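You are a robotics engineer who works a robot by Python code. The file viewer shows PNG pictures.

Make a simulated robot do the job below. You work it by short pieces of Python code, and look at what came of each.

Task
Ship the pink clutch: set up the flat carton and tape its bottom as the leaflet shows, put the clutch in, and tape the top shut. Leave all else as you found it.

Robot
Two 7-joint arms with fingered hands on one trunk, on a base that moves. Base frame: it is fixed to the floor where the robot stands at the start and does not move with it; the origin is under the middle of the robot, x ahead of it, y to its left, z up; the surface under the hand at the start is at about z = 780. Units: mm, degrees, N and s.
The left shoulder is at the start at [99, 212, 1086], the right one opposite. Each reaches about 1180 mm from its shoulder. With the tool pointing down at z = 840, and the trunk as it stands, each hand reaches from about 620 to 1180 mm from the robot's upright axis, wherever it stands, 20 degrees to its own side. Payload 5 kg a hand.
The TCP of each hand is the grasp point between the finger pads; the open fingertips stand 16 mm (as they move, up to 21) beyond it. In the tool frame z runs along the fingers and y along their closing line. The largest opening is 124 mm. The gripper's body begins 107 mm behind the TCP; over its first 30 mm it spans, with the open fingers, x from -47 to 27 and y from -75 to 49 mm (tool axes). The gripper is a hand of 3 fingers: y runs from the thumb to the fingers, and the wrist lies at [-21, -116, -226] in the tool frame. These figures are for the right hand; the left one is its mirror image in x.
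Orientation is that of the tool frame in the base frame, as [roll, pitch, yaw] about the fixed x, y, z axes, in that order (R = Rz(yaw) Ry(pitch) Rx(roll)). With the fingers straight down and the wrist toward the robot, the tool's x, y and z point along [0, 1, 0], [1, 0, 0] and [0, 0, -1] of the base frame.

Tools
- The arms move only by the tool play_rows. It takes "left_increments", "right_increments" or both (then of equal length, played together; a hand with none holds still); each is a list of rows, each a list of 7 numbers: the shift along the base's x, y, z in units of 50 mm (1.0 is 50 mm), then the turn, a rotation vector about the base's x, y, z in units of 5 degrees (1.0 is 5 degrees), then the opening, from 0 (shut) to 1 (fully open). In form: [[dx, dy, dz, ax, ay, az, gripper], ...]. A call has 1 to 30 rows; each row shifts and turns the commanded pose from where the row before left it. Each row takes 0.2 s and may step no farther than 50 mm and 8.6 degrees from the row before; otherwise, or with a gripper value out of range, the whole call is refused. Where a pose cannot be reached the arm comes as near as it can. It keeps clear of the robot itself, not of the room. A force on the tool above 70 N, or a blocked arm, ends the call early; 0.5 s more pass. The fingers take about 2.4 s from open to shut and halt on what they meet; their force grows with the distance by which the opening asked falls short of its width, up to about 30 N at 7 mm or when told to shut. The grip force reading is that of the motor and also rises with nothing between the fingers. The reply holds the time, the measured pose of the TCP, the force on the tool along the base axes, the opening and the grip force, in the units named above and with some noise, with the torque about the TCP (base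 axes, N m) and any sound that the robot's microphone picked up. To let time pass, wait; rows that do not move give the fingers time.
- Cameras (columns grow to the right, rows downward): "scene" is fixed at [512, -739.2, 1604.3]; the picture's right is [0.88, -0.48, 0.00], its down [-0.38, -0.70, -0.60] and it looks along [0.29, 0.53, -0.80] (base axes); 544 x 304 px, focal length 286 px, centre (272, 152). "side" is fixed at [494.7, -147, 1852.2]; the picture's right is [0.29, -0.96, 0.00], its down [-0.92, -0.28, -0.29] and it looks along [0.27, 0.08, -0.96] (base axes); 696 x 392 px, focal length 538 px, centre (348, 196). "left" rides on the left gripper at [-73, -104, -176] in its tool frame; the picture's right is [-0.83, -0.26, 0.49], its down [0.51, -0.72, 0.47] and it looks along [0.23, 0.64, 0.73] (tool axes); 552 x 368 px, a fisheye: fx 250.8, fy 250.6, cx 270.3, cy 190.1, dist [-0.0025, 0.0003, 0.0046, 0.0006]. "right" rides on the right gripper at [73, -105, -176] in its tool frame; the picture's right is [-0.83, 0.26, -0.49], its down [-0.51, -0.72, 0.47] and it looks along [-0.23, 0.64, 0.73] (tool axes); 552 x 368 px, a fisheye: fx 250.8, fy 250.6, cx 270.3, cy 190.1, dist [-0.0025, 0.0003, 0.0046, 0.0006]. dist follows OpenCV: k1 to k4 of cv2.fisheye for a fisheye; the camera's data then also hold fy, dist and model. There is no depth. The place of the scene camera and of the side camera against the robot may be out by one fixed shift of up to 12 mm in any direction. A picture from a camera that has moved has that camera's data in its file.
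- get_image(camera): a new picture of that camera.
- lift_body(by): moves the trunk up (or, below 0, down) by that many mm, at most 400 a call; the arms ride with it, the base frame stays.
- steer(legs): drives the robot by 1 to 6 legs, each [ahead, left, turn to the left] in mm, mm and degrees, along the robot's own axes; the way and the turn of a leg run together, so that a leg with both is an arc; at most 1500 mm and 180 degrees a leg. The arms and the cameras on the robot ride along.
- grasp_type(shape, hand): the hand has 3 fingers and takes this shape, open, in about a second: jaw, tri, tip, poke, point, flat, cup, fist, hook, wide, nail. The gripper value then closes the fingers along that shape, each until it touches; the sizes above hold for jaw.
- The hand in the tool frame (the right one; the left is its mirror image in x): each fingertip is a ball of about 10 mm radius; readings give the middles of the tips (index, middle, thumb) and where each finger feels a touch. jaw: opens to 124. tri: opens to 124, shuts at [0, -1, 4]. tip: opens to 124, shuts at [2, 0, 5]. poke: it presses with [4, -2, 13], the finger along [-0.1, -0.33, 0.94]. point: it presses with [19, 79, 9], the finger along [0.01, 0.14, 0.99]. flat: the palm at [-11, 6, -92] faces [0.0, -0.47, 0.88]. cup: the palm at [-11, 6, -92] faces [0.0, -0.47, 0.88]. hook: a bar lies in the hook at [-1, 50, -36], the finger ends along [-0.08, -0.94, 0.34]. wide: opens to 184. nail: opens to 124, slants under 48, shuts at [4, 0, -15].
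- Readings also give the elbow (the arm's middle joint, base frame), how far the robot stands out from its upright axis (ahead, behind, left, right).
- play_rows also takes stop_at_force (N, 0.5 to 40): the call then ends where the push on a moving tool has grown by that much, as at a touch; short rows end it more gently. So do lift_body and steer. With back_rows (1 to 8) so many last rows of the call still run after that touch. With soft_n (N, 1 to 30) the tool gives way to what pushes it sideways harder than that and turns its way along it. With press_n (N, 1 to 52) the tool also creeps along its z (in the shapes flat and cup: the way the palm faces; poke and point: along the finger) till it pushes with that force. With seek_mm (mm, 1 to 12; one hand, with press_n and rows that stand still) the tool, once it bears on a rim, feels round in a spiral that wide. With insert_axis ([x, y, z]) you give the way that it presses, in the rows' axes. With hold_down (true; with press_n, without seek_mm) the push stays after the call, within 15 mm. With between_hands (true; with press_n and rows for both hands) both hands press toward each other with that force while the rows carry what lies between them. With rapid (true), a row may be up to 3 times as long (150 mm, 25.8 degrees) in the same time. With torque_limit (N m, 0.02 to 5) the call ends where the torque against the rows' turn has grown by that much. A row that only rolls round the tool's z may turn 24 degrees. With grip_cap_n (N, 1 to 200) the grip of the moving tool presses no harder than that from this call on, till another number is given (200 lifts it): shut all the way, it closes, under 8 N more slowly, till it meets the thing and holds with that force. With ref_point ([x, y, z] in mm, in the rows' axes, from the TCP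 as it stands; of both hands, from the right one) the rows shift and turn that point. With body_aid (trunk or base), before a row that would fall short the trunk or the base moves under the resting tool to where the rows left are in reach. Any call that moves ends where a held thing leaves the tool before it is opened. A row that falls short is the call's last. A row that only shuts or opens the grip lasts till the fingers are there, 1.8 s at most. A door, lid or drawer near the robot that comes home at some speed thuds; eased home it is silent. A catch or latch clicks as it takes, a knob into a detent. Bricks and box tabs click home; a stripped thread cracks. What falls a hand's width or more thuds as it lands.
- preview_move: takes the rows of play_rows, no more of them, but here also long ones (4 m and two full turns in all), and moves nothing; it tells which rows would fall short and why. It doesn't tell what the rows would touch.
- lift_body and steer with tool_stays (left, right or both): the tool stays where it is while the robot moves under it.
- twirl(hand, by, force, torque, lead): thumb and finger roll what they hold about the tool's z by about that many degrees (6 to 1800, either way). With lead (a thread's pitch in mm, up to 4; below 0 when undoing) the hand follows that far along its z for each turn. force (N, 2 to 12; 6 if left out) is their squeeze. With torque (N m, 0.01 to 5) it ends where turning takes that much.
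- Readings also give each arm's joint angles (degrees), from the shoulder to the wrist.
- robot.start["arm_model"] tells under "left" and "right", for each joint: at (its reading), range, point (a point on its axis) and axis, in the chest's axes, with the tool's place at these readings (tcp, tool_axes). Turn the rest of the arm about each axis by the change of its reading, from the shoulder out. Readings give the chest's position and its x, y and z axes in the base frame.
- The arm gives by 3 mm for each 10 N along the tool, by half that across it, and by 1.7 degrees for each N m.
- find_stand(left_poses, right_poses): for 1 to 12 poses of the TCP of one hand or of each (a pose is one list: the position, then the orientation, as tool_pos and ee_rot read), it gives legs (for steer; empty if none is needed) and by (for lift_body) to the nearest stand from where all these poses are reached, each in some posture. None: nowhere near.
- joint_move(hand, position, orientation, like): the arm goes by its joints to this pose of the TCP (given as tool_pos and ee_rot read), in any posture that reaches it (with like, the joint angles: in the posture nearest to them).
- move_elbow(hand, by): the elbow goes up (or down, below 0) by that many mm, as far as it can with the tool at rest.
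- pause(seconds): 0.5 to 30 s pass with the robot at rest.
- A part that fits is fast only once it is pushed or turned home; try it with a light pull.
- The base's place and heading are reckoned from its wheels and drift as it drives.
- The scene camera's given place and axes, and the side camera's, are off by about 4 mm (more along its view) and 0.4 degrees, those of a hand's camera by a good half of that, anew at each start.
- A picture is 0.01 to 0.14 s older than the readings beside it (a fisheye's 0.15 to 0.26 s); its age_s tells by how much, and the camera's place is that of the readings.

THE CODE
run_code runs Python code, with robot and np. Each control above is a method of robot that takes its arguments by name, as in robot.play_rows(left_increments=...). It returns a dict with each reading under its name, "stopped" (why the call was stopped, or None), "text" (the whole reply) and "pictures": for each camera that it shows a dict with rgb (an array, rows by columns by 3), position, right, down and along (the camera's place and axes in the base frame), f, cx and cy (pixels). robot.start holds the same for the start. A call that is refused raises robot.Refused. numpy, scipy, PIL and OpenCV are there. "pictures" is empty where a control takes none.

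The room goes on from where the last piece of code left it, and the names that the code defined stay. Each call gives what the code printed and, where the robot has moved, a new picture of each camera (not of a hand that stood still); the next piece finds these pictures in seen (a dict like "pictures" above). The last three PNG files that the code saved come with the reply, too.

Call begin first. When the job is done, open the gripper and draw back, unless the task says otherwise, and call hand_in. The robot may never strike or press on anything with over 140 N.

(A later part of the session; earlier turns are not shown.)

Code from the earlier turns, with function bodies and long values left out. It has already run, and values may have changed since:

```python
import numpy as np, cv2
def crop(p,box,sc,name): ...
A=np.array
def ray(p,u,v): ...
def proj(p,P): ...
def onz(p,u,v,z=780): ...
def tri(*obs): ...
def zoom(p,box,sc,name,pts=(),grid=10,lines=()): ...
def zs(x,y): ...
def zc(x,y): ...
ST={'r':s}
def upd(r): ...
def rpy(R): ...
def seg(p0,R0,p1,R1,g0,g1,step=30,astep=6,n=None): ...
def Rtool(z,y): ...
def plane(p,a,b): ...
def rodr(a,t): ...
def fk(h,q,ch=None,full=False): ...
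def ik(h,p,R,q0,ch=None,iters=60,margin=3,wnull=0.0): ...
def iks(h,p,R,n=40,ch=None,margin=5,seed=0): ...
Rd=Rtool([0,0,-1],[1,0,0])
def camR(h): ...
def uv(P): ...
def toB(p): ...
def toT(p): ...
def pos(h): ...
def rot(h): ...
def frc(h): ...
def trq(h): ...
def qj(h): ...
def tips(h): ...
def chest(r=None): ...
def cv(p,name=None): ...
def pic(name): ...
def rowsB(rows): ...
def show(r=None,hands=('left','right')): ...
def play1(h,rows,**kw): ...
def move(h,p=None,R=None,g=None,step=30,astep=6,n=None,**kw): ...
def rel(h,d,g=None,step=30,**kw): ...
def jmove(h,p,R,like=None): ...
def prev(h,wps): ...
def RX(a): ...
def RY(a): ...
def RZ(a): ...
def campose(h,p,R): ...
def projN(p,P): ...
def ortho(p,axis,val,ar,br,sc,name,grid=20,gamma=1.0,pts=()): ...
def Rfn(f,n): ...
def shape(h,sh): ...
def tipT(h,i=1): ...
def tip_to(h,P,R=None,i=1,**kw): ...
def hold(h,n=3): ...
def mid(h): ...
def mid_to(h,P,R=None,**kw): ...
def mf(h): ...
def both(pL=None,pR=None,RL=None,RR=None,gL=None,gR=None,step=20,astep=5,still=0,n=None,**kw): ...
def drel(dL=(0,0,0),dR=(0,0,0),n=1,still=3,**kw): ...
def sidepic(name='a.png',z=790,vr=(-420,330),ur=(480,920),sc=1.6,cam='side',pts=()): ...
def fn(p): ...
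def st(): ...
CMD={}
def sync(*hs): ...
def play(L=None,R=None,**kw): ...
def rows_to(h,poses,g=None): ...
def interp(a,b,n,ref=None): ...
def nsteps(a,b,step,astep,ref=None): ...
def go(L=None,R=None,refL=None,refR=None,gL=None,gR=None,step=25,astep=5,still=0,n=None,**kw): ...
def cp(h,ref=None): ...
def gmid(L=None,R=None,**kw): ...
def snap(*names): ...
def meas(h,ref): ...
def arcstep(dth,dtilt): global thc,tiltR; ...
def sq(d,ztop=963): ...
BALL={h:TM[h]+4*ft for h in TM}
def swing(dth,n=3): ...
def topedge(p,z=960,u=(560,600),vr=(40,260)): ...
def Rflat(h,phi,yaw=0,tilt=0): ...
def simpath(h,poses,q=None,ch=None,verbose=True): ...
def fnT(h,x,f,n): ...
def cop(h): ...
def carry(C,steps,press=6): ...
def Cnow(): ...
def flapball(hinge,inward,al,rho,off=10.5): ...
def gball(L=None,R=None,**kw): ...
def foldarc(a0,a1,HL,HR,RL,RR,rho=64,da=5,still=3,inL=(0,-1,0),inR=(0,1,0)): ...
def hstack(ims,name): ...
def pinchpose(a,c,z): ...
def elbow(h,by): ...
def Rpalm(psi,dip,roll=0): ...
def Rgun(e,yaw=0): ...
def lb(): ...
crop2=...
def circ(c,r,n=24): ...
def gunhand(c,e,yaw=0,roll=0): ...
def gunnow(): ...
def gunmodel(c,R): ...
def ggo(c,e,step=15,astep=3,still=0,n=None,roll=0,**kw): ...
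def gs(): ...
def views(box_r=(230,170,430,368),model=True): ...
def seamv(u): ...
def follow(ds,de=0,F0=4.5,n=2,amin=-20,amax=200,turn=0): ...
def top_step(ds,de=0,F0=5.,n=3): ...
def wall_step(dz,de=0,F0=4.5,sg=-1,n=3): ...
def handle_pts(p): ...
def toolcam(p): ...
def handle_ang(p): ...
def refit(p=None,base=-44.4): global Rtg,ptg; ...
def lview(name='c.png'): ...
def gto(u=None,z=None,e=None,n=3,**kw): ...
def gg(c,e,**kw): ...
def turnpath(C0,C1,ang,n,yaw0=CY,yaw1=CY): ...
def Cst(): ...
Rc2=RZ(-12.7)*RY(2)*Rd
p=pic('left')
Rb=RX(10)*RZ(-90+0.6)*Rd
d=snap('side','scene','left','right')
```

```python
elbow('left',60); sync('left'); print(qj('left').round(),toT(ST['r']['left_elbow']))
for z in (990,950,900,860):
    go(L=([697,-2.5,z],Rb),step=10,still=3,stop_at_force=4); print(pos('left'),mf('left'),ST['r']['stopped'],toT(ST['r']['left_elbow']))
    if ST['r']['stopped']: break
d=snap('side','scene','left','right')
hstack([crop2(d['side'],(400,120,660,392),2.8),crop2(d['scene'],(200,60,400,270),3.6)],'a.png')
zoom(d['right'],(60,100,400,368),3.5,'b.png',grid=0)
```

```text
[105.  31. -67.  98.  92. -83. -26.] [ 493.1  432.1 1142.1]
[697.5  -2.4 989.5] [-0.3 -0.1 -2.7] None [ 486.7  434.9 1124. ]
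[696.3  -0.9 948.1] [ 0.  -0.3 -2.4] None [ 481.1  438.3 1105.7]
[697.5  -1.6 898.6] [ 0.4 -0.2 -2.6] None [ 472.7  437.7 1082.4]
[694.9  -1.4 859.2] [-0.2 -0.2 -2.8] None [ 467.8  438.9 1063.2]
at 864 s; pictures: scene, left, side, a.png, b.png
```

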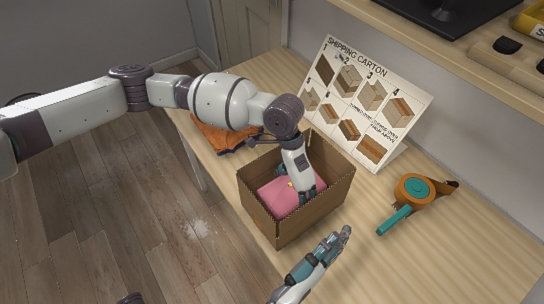

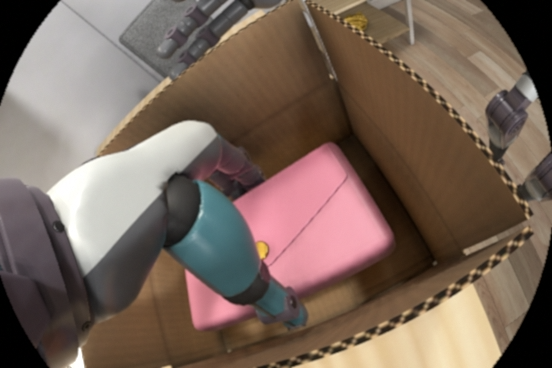

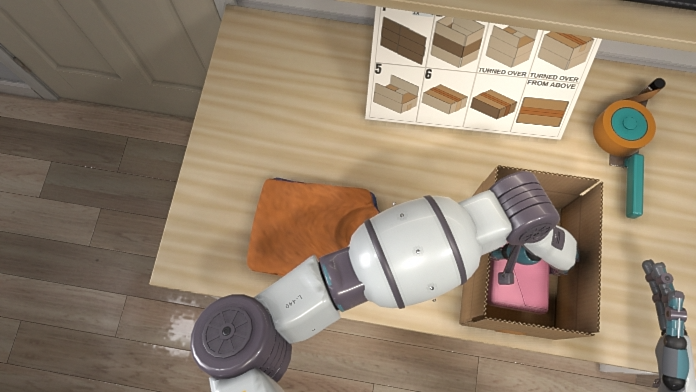

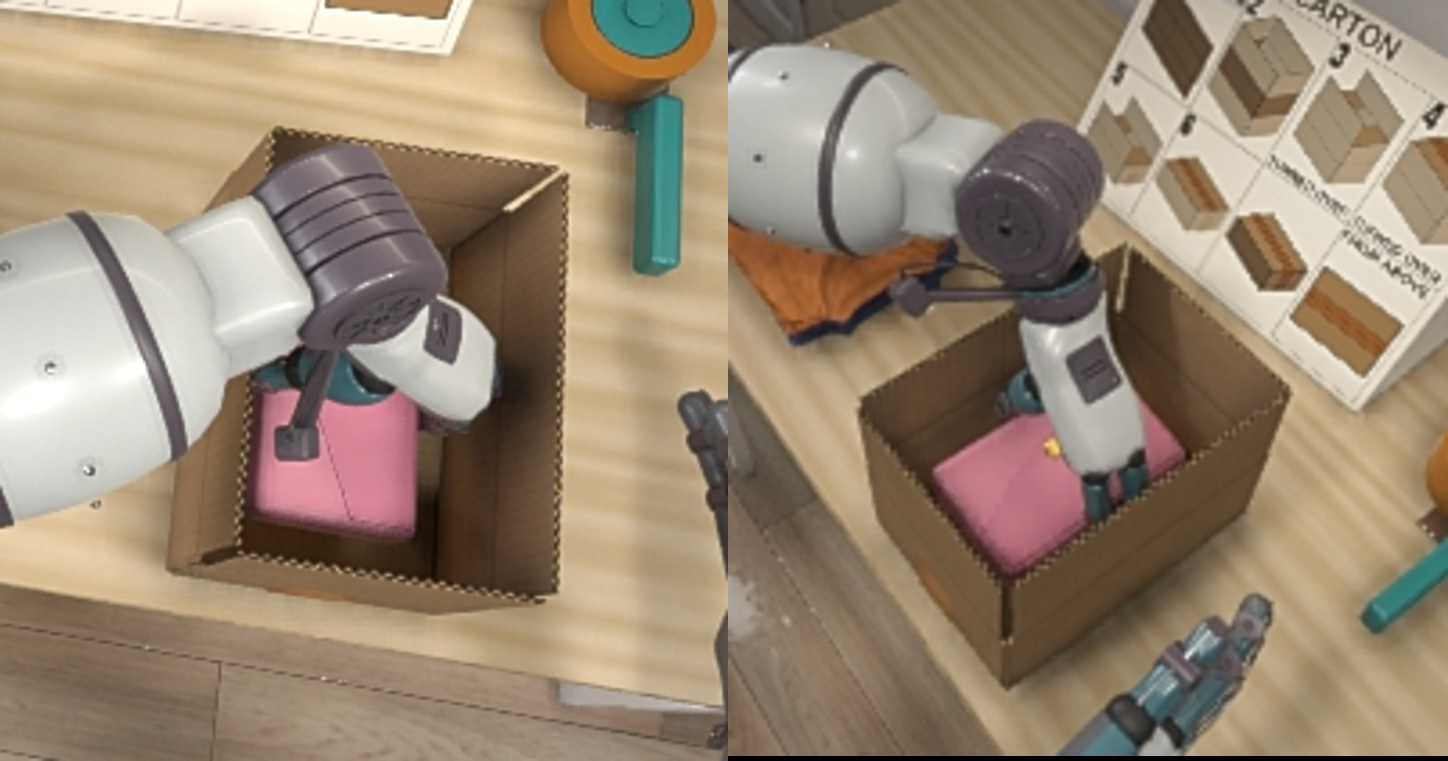

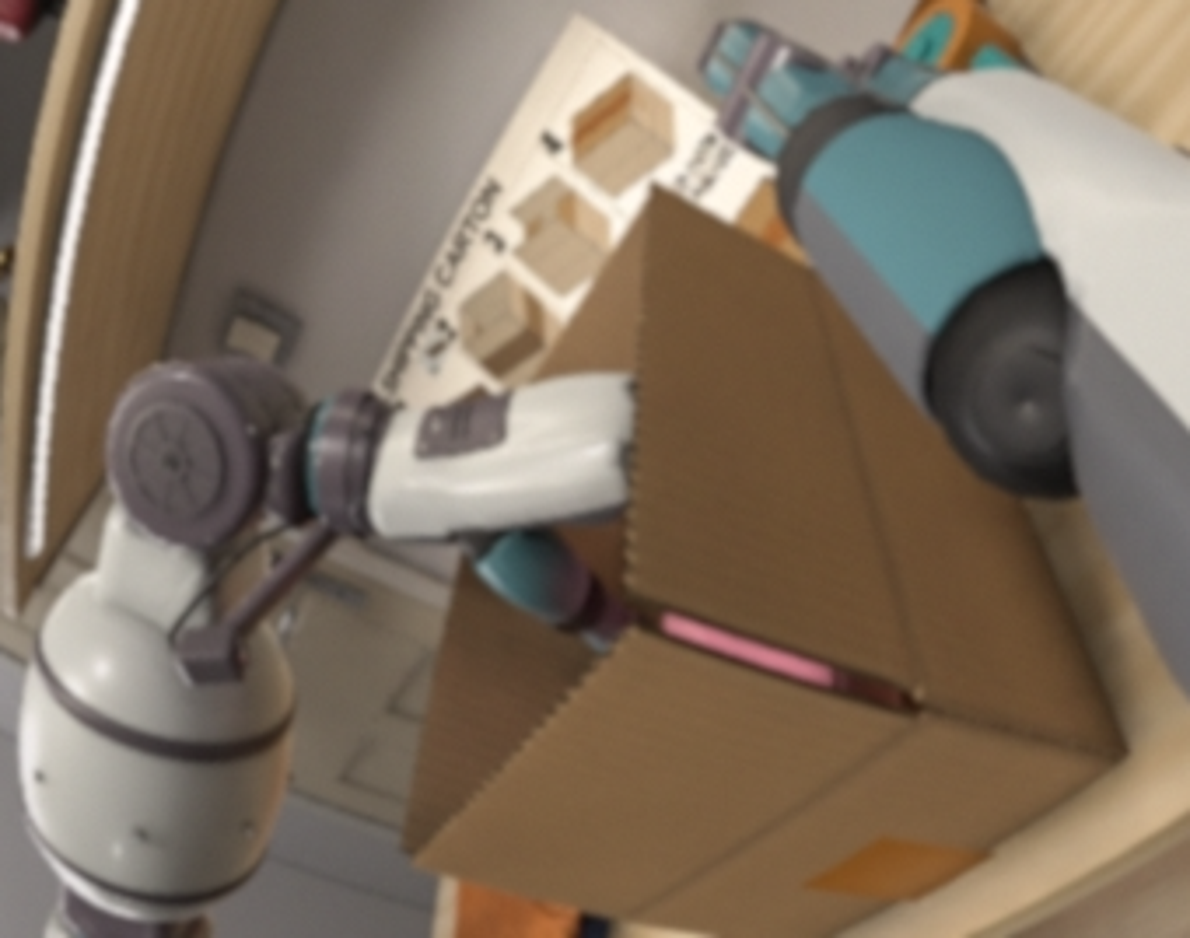

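```python
Rb=RX(7)*RZ(-89.4)*Rd
go(L=([698,-4,824],Rb),step=8,astep=1,still=3,stop_at_force=4); print(pos('left'),mf('left'),ST['r']['stopped'])
for k in range(10):
    go(L=(cp('left')-[0,0,2.5],None),n=1,still=3); print(pos('left'),mf('left'),trq('left').round(2))
    if mf('left')[2]>-0.8: break
d=snap('side','scene','left','right')
hstack([crop2(d['side'],(400,120,660,392),2.8),crop2(d['scene'],(200,60,400,270),3.6)],'a.png')
zoom(d['right'],(60,100,400,368),3.5,'b.png',grid=0)
```

```text
[697.4  -2.9 822.3] [ 0.1 -0.2 -2.4] None
[697.4  -3.6 819.8] [-0.2 -0.1 -2.2] [-0.  0.  0.]
[698.   -3.2 816.8] [ 0.4  0.1 -2.7] [-0.  0.  0.]
[697.1  -3.8 814.9] [ 0.   0.3 -2.6] [-0. -0. -0.]
[697.4  -2.9 811.8] [ 0.1  0.1 -1.7] [-0. -0.  0.]
[696.7  -3.  811.3] [0.1 0.6 0.1] [-0.1 -0.1  0. ]
at 871 s; pictures: scene, left, side, a.png, b.png
```

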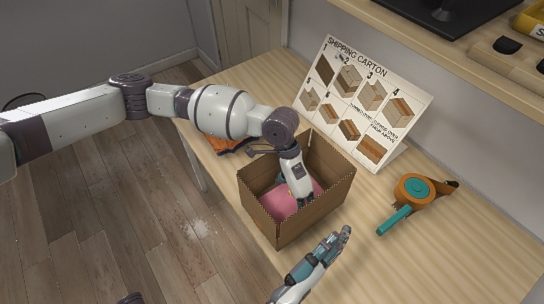

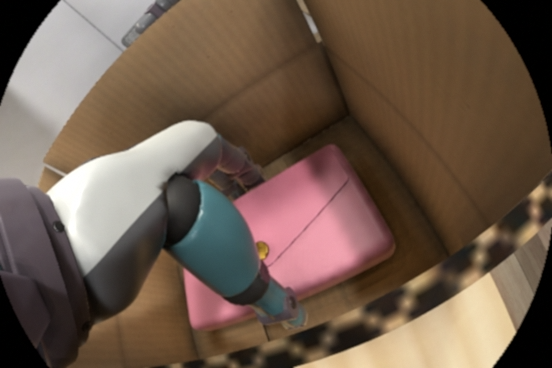

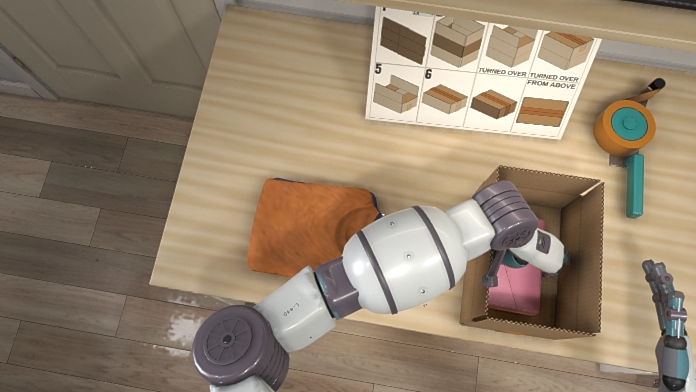

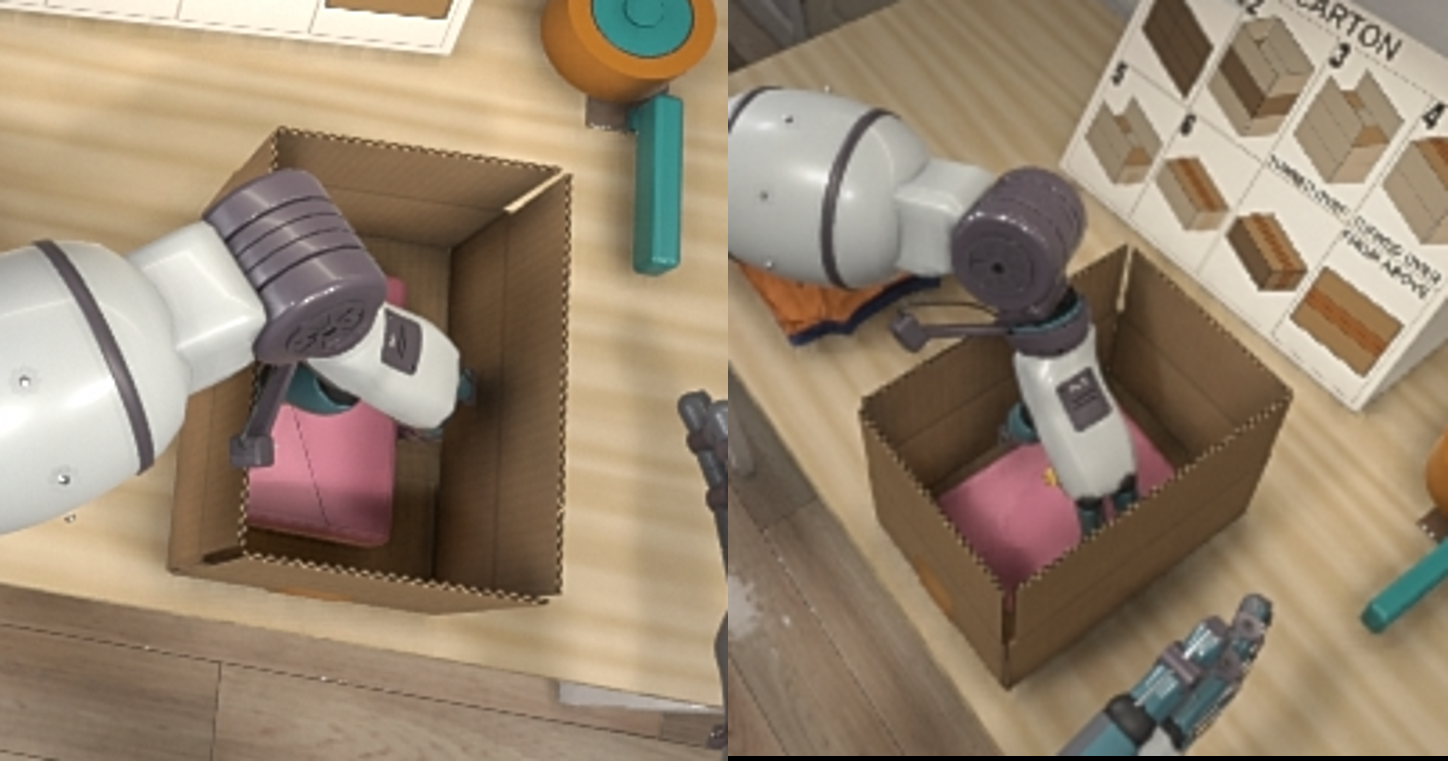

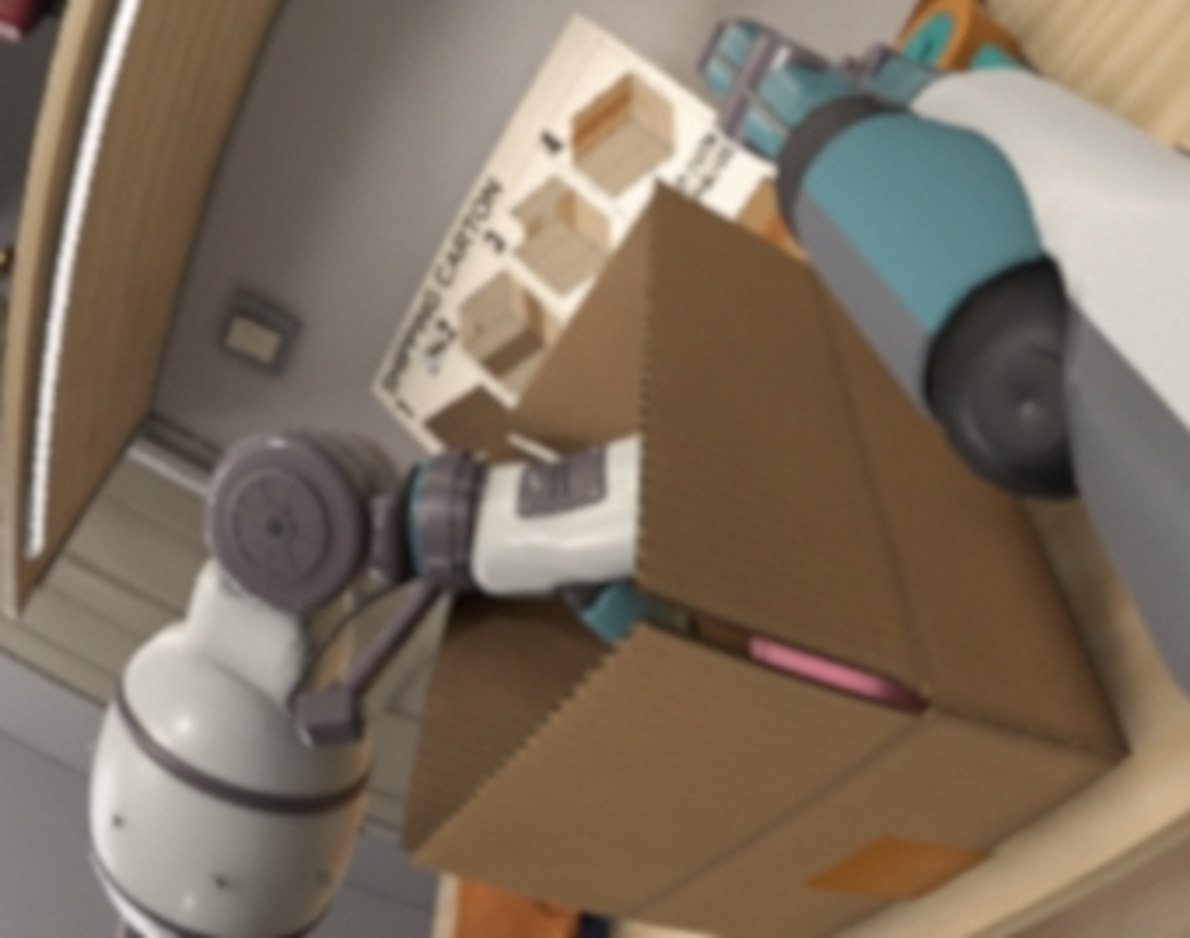

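```python
ref=A([0,55,17.]); Rb2=RX(5)*RZ(-89.4)*Rd
go(L=(cp('left',ref)+[0,0,0.5],Rb2),refL=ref,n=3,still=3); print(pos('left'),mf('left'),trq('left').round(2))
go(L=(None,None),gL=0.655,n=1,still=6); show(hands=['left'])
go(L=(cp('left')+[0,0,45],Rb),step=8,astep=1,still=3); print(pos('left'),mf('left'))
go(L=([698,-4,1030],Rb),step=15,still=2); print(pos('left'),mf('left'))
go(L=([700,200,1040],RZ(-75)*Rd),step=25,still=2)
d=snap('side','scene')
hstack([ortho(d['side'],'z',973,(-140,120),(540,880),2.6,None),ortho(d['scene'],'z',973,(-140,120),(540,880),2.6,None)],'a.png')
```

```text
[697.6  -2.2 809.8] [ 0.3 -0.4  1.9] [-0.  -0.  -0.1]
t 876.0 stopped: None
  left [697.5  -2.2 810.1] z [-0.0, 0.09, -1.0] y [0.02, -1.0, -0.09] F [ 0.6 -0.2 -0.1] T [-0.0, -0.01, -0.03] gap 122.7 gf 0.0 q [89, 33, -71, 94, 84, -67, -36] elb [446, 443, 1030]
    left_mean force : [-0.04, -0.24, 0.03]
    right_mean force : [-0.01, -0.09, -0.02]
[696.2  -1.5 853.9] [-0.3  0.5  0. ]
[ 696.3   -2.7 1028.8] [-0.9 -0.2  0.4]
at 883 s; pictures: scene, left, side, a.png
```

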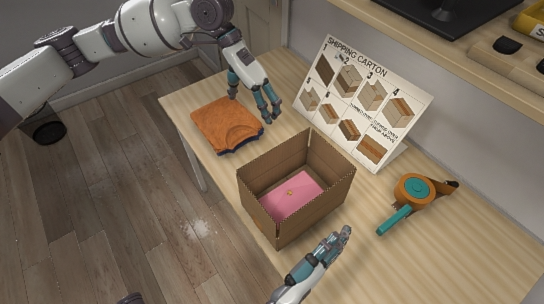

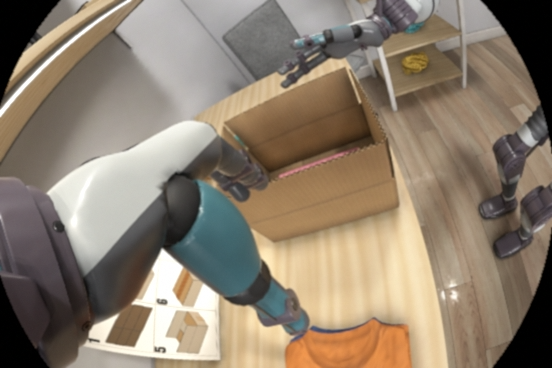

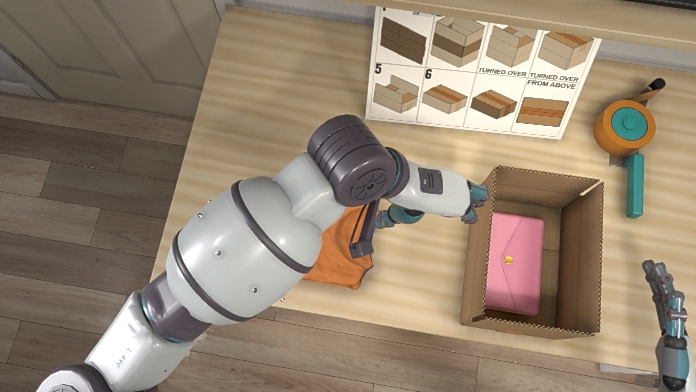

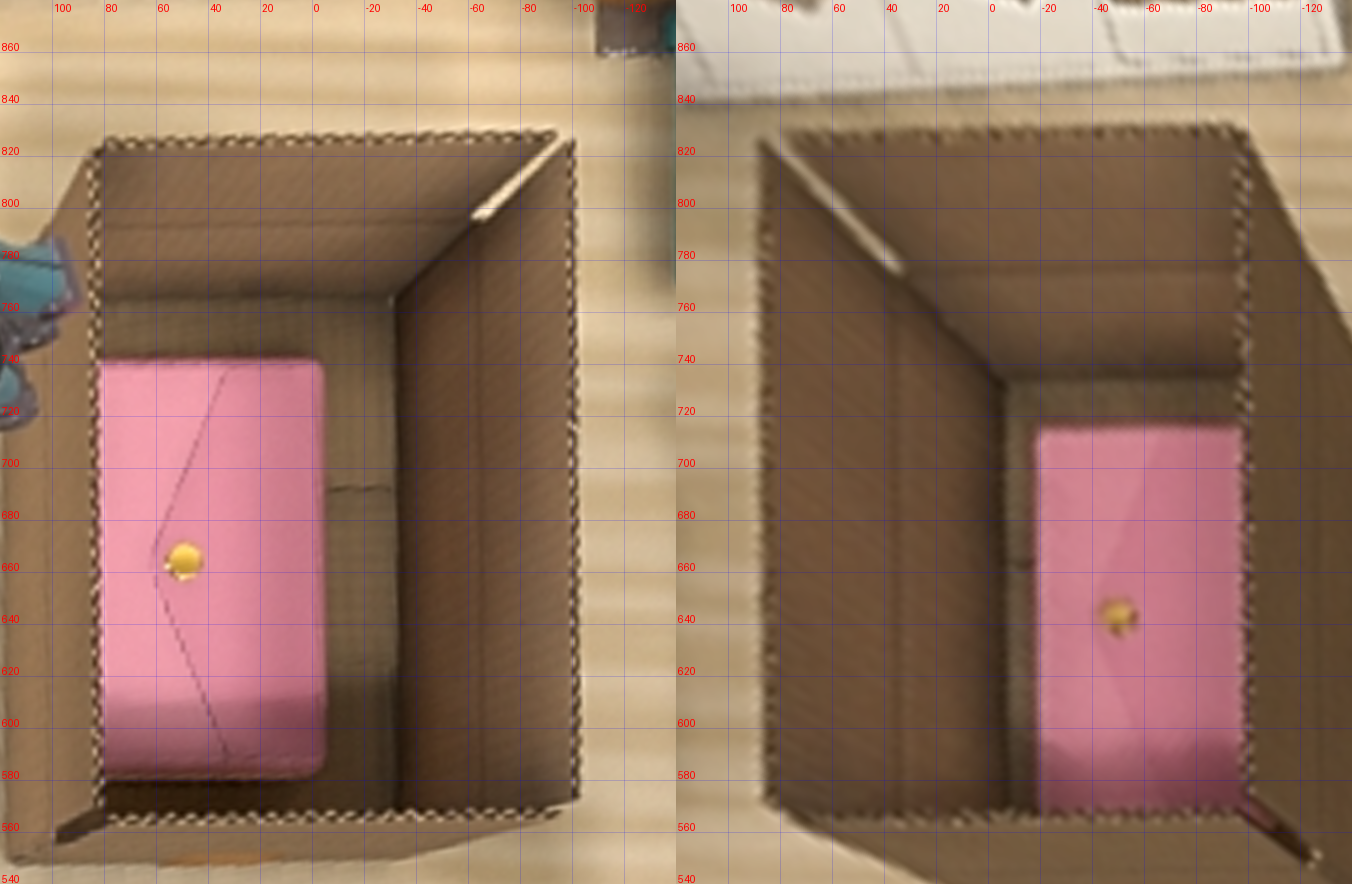

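```python
shape('left','flat'); sync()
HN=A([566.5,-6,880.]); HF=A([828.5,-10,880.]); inN=(1,0,0); inF=(-1,0,0)
RLs=RX(-12)*Rpalm(80,62); RRs=RX(20)*Rpalm(90,78)
def bp(h,P,R): return (A(P,float)-R.apply(BALL[h]),R)
wl=[bp('left',[560,170,1010],RLs),bp('left',[530,-6,1000],RLs)]+[bp('left',flapball(HN,inN,a,64),RLs) for a in(-20,30,80,125)]
a=CMD['left']; simpath('left',interp(a,wl[0],4,BALL['left'])+wl[1:])
Rm=Rflat('right',25,0,10)
wr=[bp('right',[730,-270,960],Rm),bp('right',[865,-220,945],RRs)]+[bp('right',flapball(HF,inF,a,64),RRs) for a in(-20,30,80,125)]
a=CMD['right']; o=simpath('right',interp(a,wr[0],3,BALL['right'])+interp(wr[0],wr[1],4,BALL['right'])+wr[2:])
for h,w_ in(('left',wl),('right',wr)):
    for p,R in w_[2:]: print(h,'cam',campose(h,p,R)['position'].round(),'tips',(p+R.apply(A(ST['r'][h+'_fingertips']))).round().tolist())
```

```text
l [ 620.  208. 1044.] q [ 96.  61. -57. 116.  96. -77.  -6.] e 0.2 elb [ 321.  618. 1153.] wr [ 615.  310. 1277.]
l [ 548.  206. 1050.] q [ 98.  65. -59. 125.  95. -81.  17.] e 0.2 elb [ 296.  635. 1170.] wr [ 552.  294. 1289.]
l [ 487.  199. 1058.] q [100.  67. -60. 132.  96. -86.  39.] e 0.2 elb [ 286.  642. 1182.] wr [ 505.  275. 1300.]
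l [ 437.  188. 1065.] q [103.  67. -60. 137.  99. -92.  60.] e 0.1 elb [ 288.  641. 1190.] wr [ 471.  255. 1308.]
l [ 407.   12. 1055.] q [106.  41. -67. 138.  91. -95.  86.] e 0.0 elb [ 452.  503. 1167.] wr [ 441.   79. 1297.]
l [412.  12. 991.] q [101.  42. -71. 138.  83. -92.  84.] e 0.0 elb [ 438.  510. 1130.] wr [ 446.   79. 1234.]
l [467.  12. 995.] q [102.  42. -71. 131.  84. -91.  77.] e 0.0 elb [ 442.  506. 1134.] wr [ 500.   79. 1238.]
l [505.  12. 956.] q [ 99.  41. -73. 126.  80. -89.  72.] e 0.0 elb [ 439.  503. 1116.] wr [ 539.   79. 1199.]
l [502.  12. 906.] q [ 95.  42. -76. 125.  75. -86.  71.] e 0.0 elb [ 429.  505. 1092.] wr [ 536.   79. 1149.]
r [ 619. -149. 1006.] q [ 44.  71. -34. 137.  25. -32. 148.] e 0.1 elb [ 152. -654. 1067.] wr [ 434. -312. 1070.]
r [ 652. -179. 1046.] q [ 67.  74. -44. 130.  70. -42. 130.] e 0.0 elb [ 192. -663. 1127.] wr [ 504. -351. 1162.]
r [ 693. -209. 1075.] q [ 80.  68. -44. 115.  95. -65. 122.] e 0.0 elb [ 251. -642. 1123.] wr [ 598. -388. 1229.]
r [ 701. -205. 1064.] q [ 84.  61. -45. 105. 101. -76.  97.] e 0.0 elb [ 299. -615. 1107.] wr [ 663. -393. 1230.]
r [ 714. -209. 1053.] q [ 89.  53. -48.  94. 102. -88.  75.] e 0.0 elb [ 354. -578. 1103.] wr [ 731. -387. 1234.]
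r [ 734. -221. 1042.] q [  95.   46.  -52.   82.  100. -100.   53.] e 0.2 elb [ 408. -533. 1113.] wr [ 799. -367. 1240.]
r [ 764. -236. 1033.] q [ 101.   38.  -57.   69.   94. -109.   29.] e 0.0 elb [ 458. -481. 1136.] wr [ 862. -335. 1246.]
r [ 759.  -26. 1025.] q [ 102.   24.  -59.   72.   92. -103.   44.] e 0.0 elb [ 511. -376. 1121.] wr [ 857. -125. 1237.]
r [ 704.  -26. 1029.] q [  99.   28.  -58.   84.   93. -103.   51.] e 0.0 elb [ 492. -410. 1105.] wr [ 803. -125. 1241.]
r [666. -26. 990.] q [  94.   31.  -59.   91.   92. -100.   54.] e 0.0 elb [ 470. -433. 1078.] wr [ 764. -125. 1202.]
r [669. -26. 940.] q [ 91.  31. -60.  90.  90. -97.  52.] e 0.0 elb [ 462. -432. 1057.] wr [ 767. -125. 1152.]
left cam [ 412.  -18. 1206.] tips [[514.0, -31.0, 955.0], [526.0, -4.0, 938.0], [483.0, -58.0, 1017.0]]
left cam [ 466.  -18. 1210.] tips [[569.0, -31.0, 959.0], [581.0, -4.0, 942.0], [538.0, -58.0, 1021.0]]
left cam [ 504.  -18. 1171.] tips [[607.0, -31.0, 920.0], [619.0, -4.0, 903.0], [576.0, -58.0, 982.0]]
left cam [ 502.  -18. 1121.] tips [[604.0, -31.0, 871.0], [617.0, -4.0, 853.0], [573.0, -58.0, 932.0]]
right cam [ 826.  -23. 1232.] tips [[858.0, 15.0, 963.0], [861.0, -11.0, 940.0], [848.0, 28.0, 1027.0]]
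right cam [ 772.  -23. 1236.] tips [[804.0, 15.0, 967.0], [807.0, -11.0, 944.0], [793.0, 28.0, 1031.0]]
right cam [ 733.  -23. 1197.] tips [[765.0, 15.0, 927.0], [768.0, -11.0, 905.0], [755.0, 28.0, 992.0]]
right cam [ 736.  -23. 1147.] tips [[768.0, 15.0, 878.0], [771.0, -11.0, 855.0], [758.0, 28.0, 942.0]]
at 884 s; pictures: scene, left, side
```

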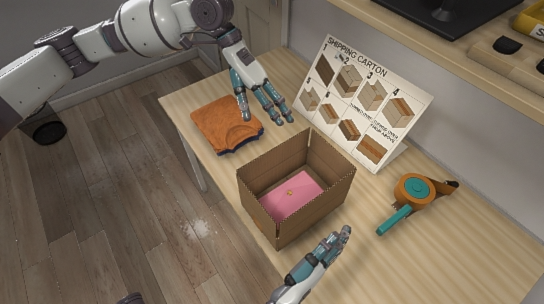

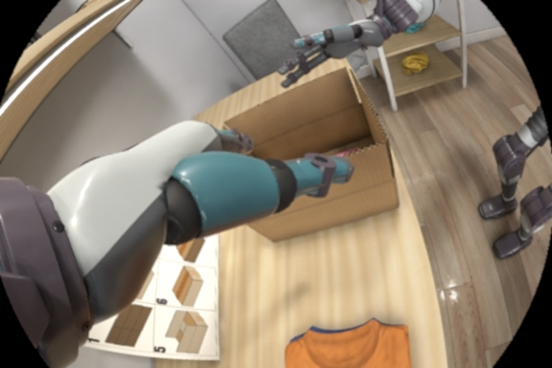

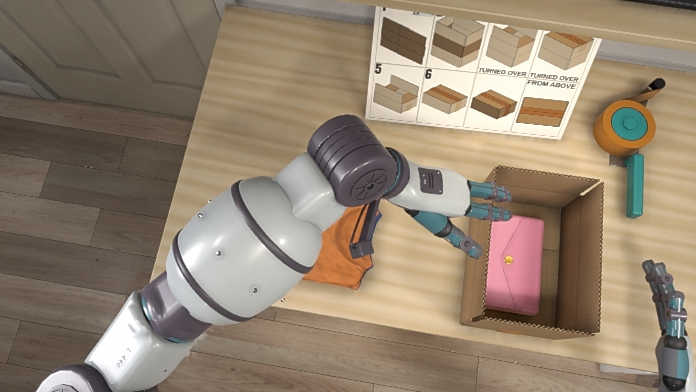

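```python
RRs=RX(20)*Rpalm(90,74)
gball(L=([600,190,1020],RLs),R=([730,-270,960],Rm),step=25,astep=5)
gball(L=([535,150,960],RLs),R=([862,-200,935],RRs),step=25,astep=5,still=1); show()
gball(L=([538,-6,944],RLs),R=([860,-10,938],RRs),step=20,still=3); st(); show()
d=snap('side','scene')
hstack([crop2(d['side'],(400,100,696,392),2.5),crop2(d['scene'],(200,60,420,280),3.3)],'a.png')
```

```text
t 891.6 stopped: None
  left [ 411.6  168.  1014.2] z [-0.55, -0.07, -0.83] y [0.82, -0.26, -0.52] F [-0.2  0.4 -0.1] T [0.02, 0.04, 0.0] gap 118.8 gf 0.1 q [98, 67, -63, 142, 93, -88, 64] elb [288, 640, 1169]
  right [ 753.6 -213.7 1015.4] z [-0.72, 0.24, -0.65] y [0.69, 0.25, -0.68] F [ 0.4 -1.2 -0.3] T [0.03, -0.02, 0.02] gap 119.0 gf 0.0 q [98, 39, -54, 76, 91, -105, 34] elb [449, -490, 1112]
L [536.7  -5.7 948. ] F[ 0.2 -0.1  0.1] tip[ 15.5 104.1 -82.6] tch - - - | R [858.5 -13.  941. ] F[-0.   0.5  0.3] tip[-15.8 103.9 -82.5] tch - - - 
t 894.4 stopped: None
  left [416.   11.3 999.1] z [-0.55, -0.07, -0.83] y [0.82, -0.26, -0.52] F [ 0.4 -0.2 -0.2] T [-0.02, 0.01, 0.01] gap 118.8 gf 0.1 q [101, 42, -70, 138, 84, -92, 83] elb [440, 508, 1132]
  right [ 752.3  -24.7 1019. ] z [-0.72, 0.24, -0.65] y [0.69, 0.25, -0.68] F [ 0.5 -0.2 -1.3] T [0.0, 0.0, -0.01] gap 119.0 gf 0.0 q [99, 26, -57, 77, 88, -101, 47] elb [500, -389, 1104]
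    left_mean force : [0.24, -0.05, 0.08]
    right_mean force : [-0.09, 0.49, 0.26]
at 894 s; pictures: scene, right, left, side, a.png
```

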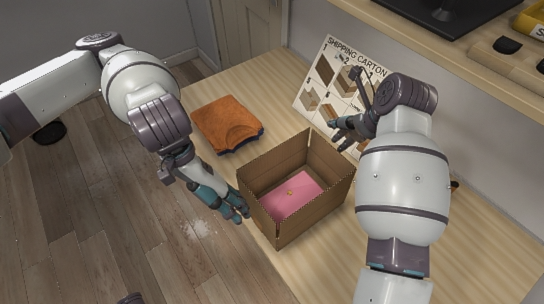

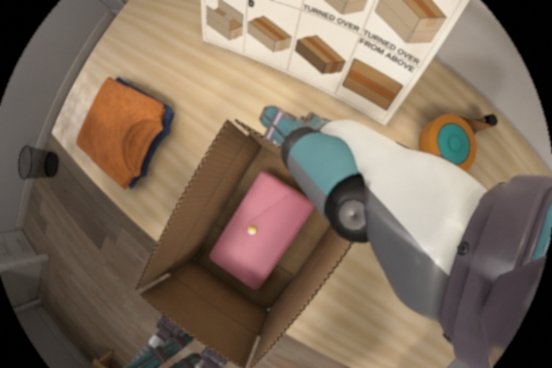

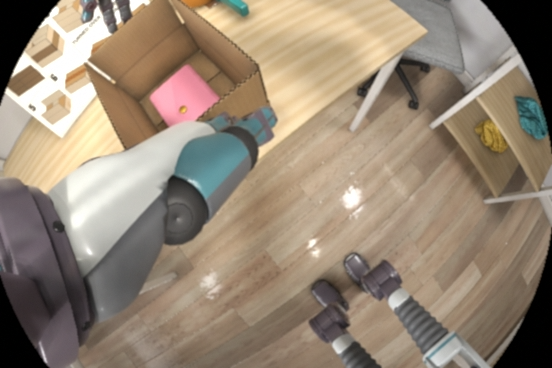

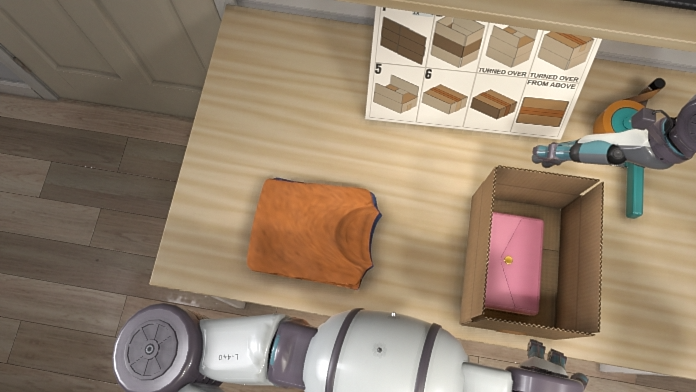

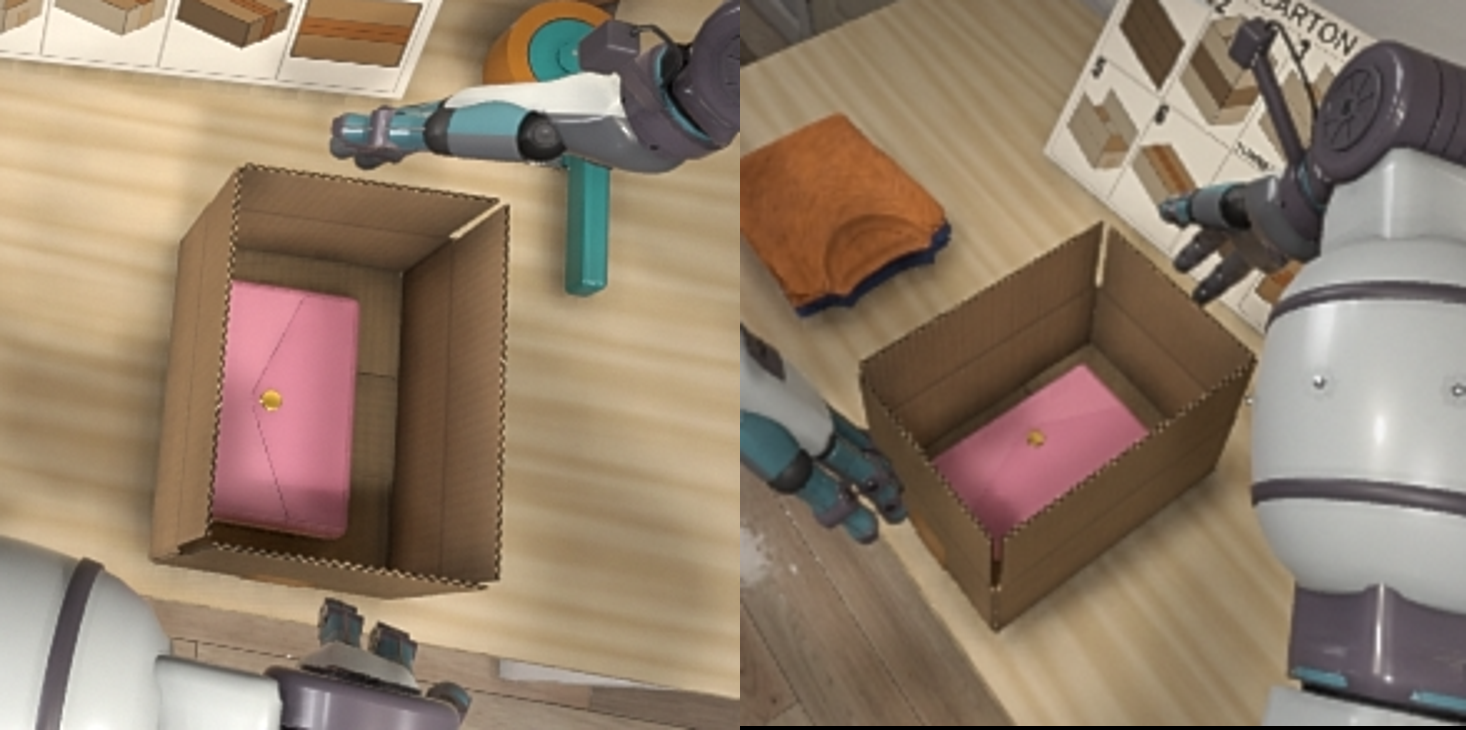

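```python
gball(L=(flapball(HN,inN,-3,64),RLs),R=(flapball(HF,inF,-8,64),RRs),step=8,still=3); st()
for a0,a1 in((-3,15),(15,35),(35,60),(60,90)):
    foldarc(a0,a1,HN,HF,RLs,RRs,inL=inN,inR=inF)
    if max(np.linalg.norm(mf('left')),np.linalg.norm(mf('right')))>8 or ST['r']['stopped']: break
d=snap('side','scene')
hstack([crop2(d['side'],(400,100,696,392),2.5),crop2(d['scene'],(200,60,420,280),3.3)],'a.png')
```

```text
L [551.1  -7.6 946.7] F[ 0.3 -0.2 -0.4] tip[ 15.5 104.1 -82.6] tch - - - | R [846.1 -12.5 945.9] F[-0.1 -0.  -0.1] tip[-15.8 103.9 -82.5] tch - - - 
15 L [569.4  -4.3 945.7] F[-3.3 -0.3  0.1] tip[ 14.9 104.  -81.1] tch - [ 21. 115. -85.] - | R [821.9 -12.4 949.3] F[ 2.9 -0.4 -0.1] tip[-15.8 103.9 -82.5] tch [ 15.  92. -73.] [-16. 104. -75.] - 
35 L [591.4  -5.5 940.6] F[-4.8  0.1  0.9] tip[ 14.5 104.4 -85. ] tch - [ 21. 115. -89.] - | R [801.1 -13.9 944.4] F[ 5.2 -0.3 -0.5] tip[-15.8 103.9 -82.5] tch - [-16. 106. -76.] - 
60 L [615.   -6.6 926. ] F[-2.7 -0.1  2.7] tip[ 15.3 104.3 -84.4] tch - [ 21. 116. -88.] - | R [782.1 -12.1 927.7] F[ 4.  -0.9  1.8] tip[-14.7 103.2 -81.4] tch - [-16. 108. -75.] - 
90 L [627.3  -6.4 897. ] F[-0.9 -0.8  2.8] tip[ 15.4 105.7 -83.3] tch - [ 21. 115. -84.] - | R [766.  -12.9 897.5] F[ 1.8 -0.4  3.4] tip[-15.8 103.4 -80.4] tch - [-21. 115. -83.] -
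at 904 s; pictures: scene, right, left, side, a.png
```

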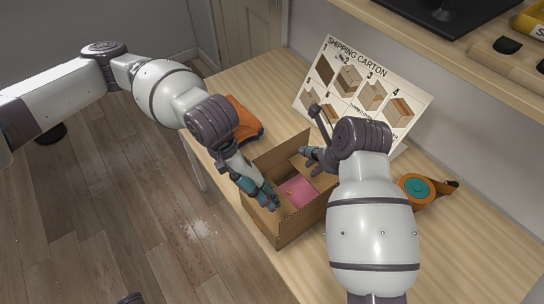

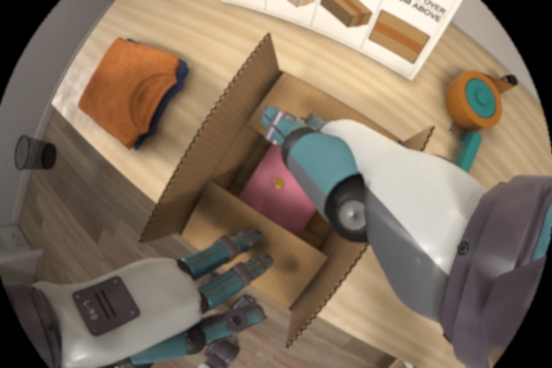

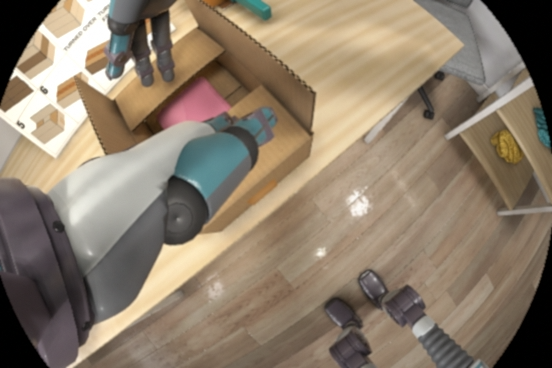

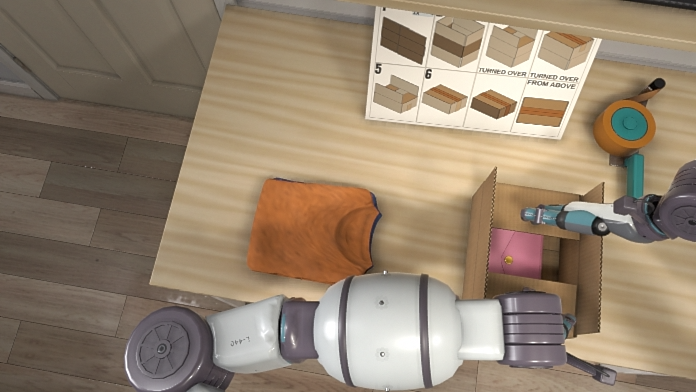

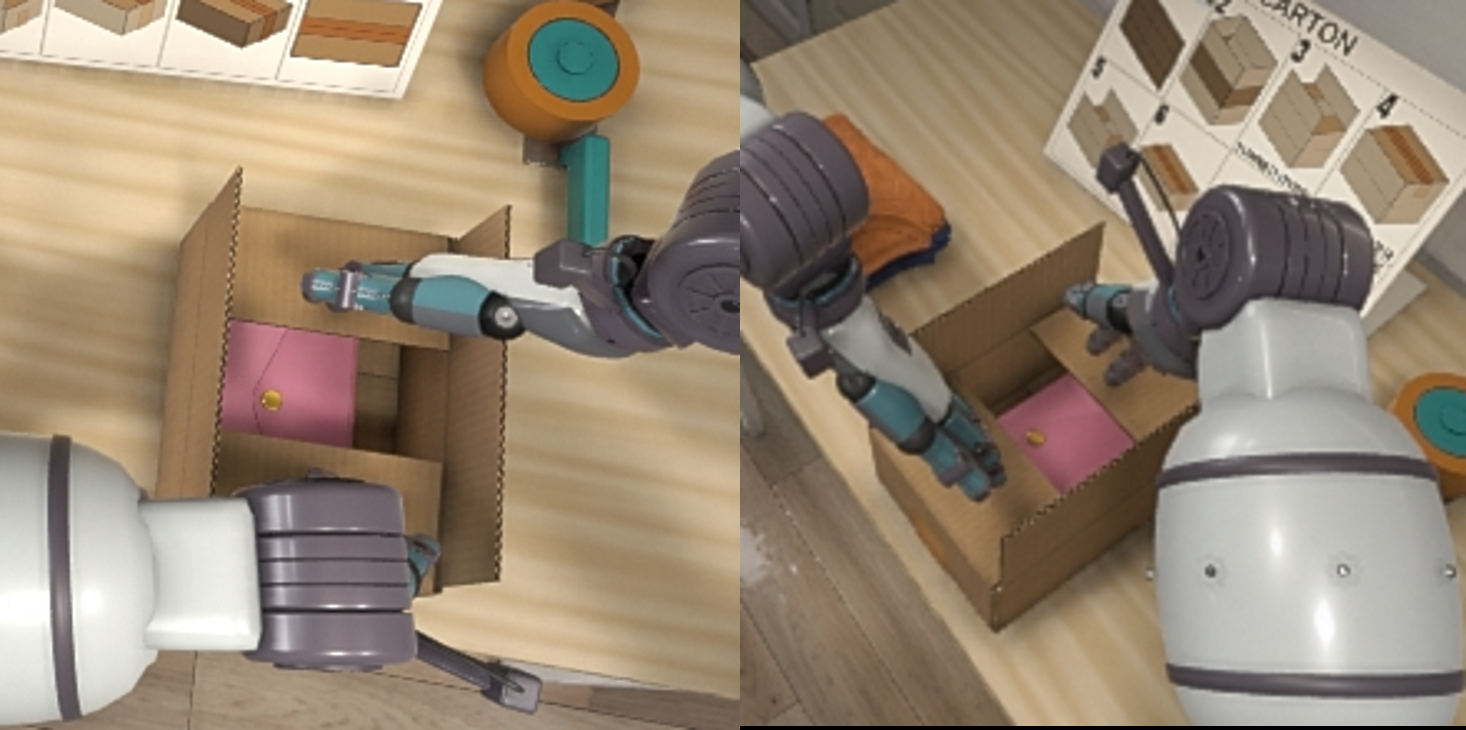

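```python
for a0,a1 in((90,108),(108,120),(120,127)):
    foldarc(a0,a1,HN,HF,RLs,RRs,inL=inN,inR=inF,da=4)
    if max(np.linalg.norm(mf('left')),np.linalg.norm(mf('right')))>7 or ST['r']['stopped']: break
d=snap('side','scene','right')
hstack([crop2(d['side'],(400,100,696,392),2.5),crop2(d['scene'],(200,60,420,280),3.3)],'a.png')
robot.pause(seconds=2)
foldarc(a1,70,HN,HF,RLs,RRs,inL=inN,inR=inF)
gball(L=([620,-6,1000],RLs),R=([770,-10,1000],RRs),step=20,still=2); st()
d=snap('side','scene','right')
hstack([crop2(d['side'],(400,100,696,392),2.5),crop2(d['scene'],(200,60,420,280),3.3)],'b.png')
```

```text
108 L [629.3  -5.9 875.4] F[ 0.6 -0.3  3. ] tip[ 15.7 103.8 -83.9] tch - [ 16. 110. -79.] - | R [763.2 -12.5 875.9] F[ 0.1 -0.5  3.5] tip[-14.5 105.3 -82. ] tch - [-21. 115. -86.] - 
120 L [625.1  -6.2 863.2] F[0.9 0.  3.1] tip[ 15.3 104.1 -83.2] tch - [ 16. 109. -76.] - | R [768.  -11.3 863.6] F[-0.3 -0.3  3.6] tip[-14.7 105.3 -82.4] tch - [-22. 115. -86.] - 
127 L [623.4  -5.4 856.7] F[ 0.7 -0.1  3.7] tip[ 15.3 104.1 -83.2] tch - [ 16. 109. -75.] - | R [768.4 -11.4 856.4] F[-0.9 -0.2  3.2] tip[-15.2 103.6 -80.7] tch - [-20. 115. -86.] - 
70 L [622.2  -5.6 915.6] F[ 0. -0.  0.] tip[ 14.2 103.9 -77.7] tch - - - | R [769.3 -13.2 915.7] F[ 0.6 -0.  -0. ] tip[-16.3 104.2 -82.6] tch - - - 
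L [ 618.7   -5.2 1002.9] F[-0.5 -0.1  0.6] tip[ 14.2 103.9 -77.7] tch - - - | R [ 768.7  -13.7 1002.6] F[-0.4  0.1  0.2] tip[-16.3 104.2 -82.6] tch - - -
at 915 s; pictures: scene, right, left, side, a.png, b.png
```

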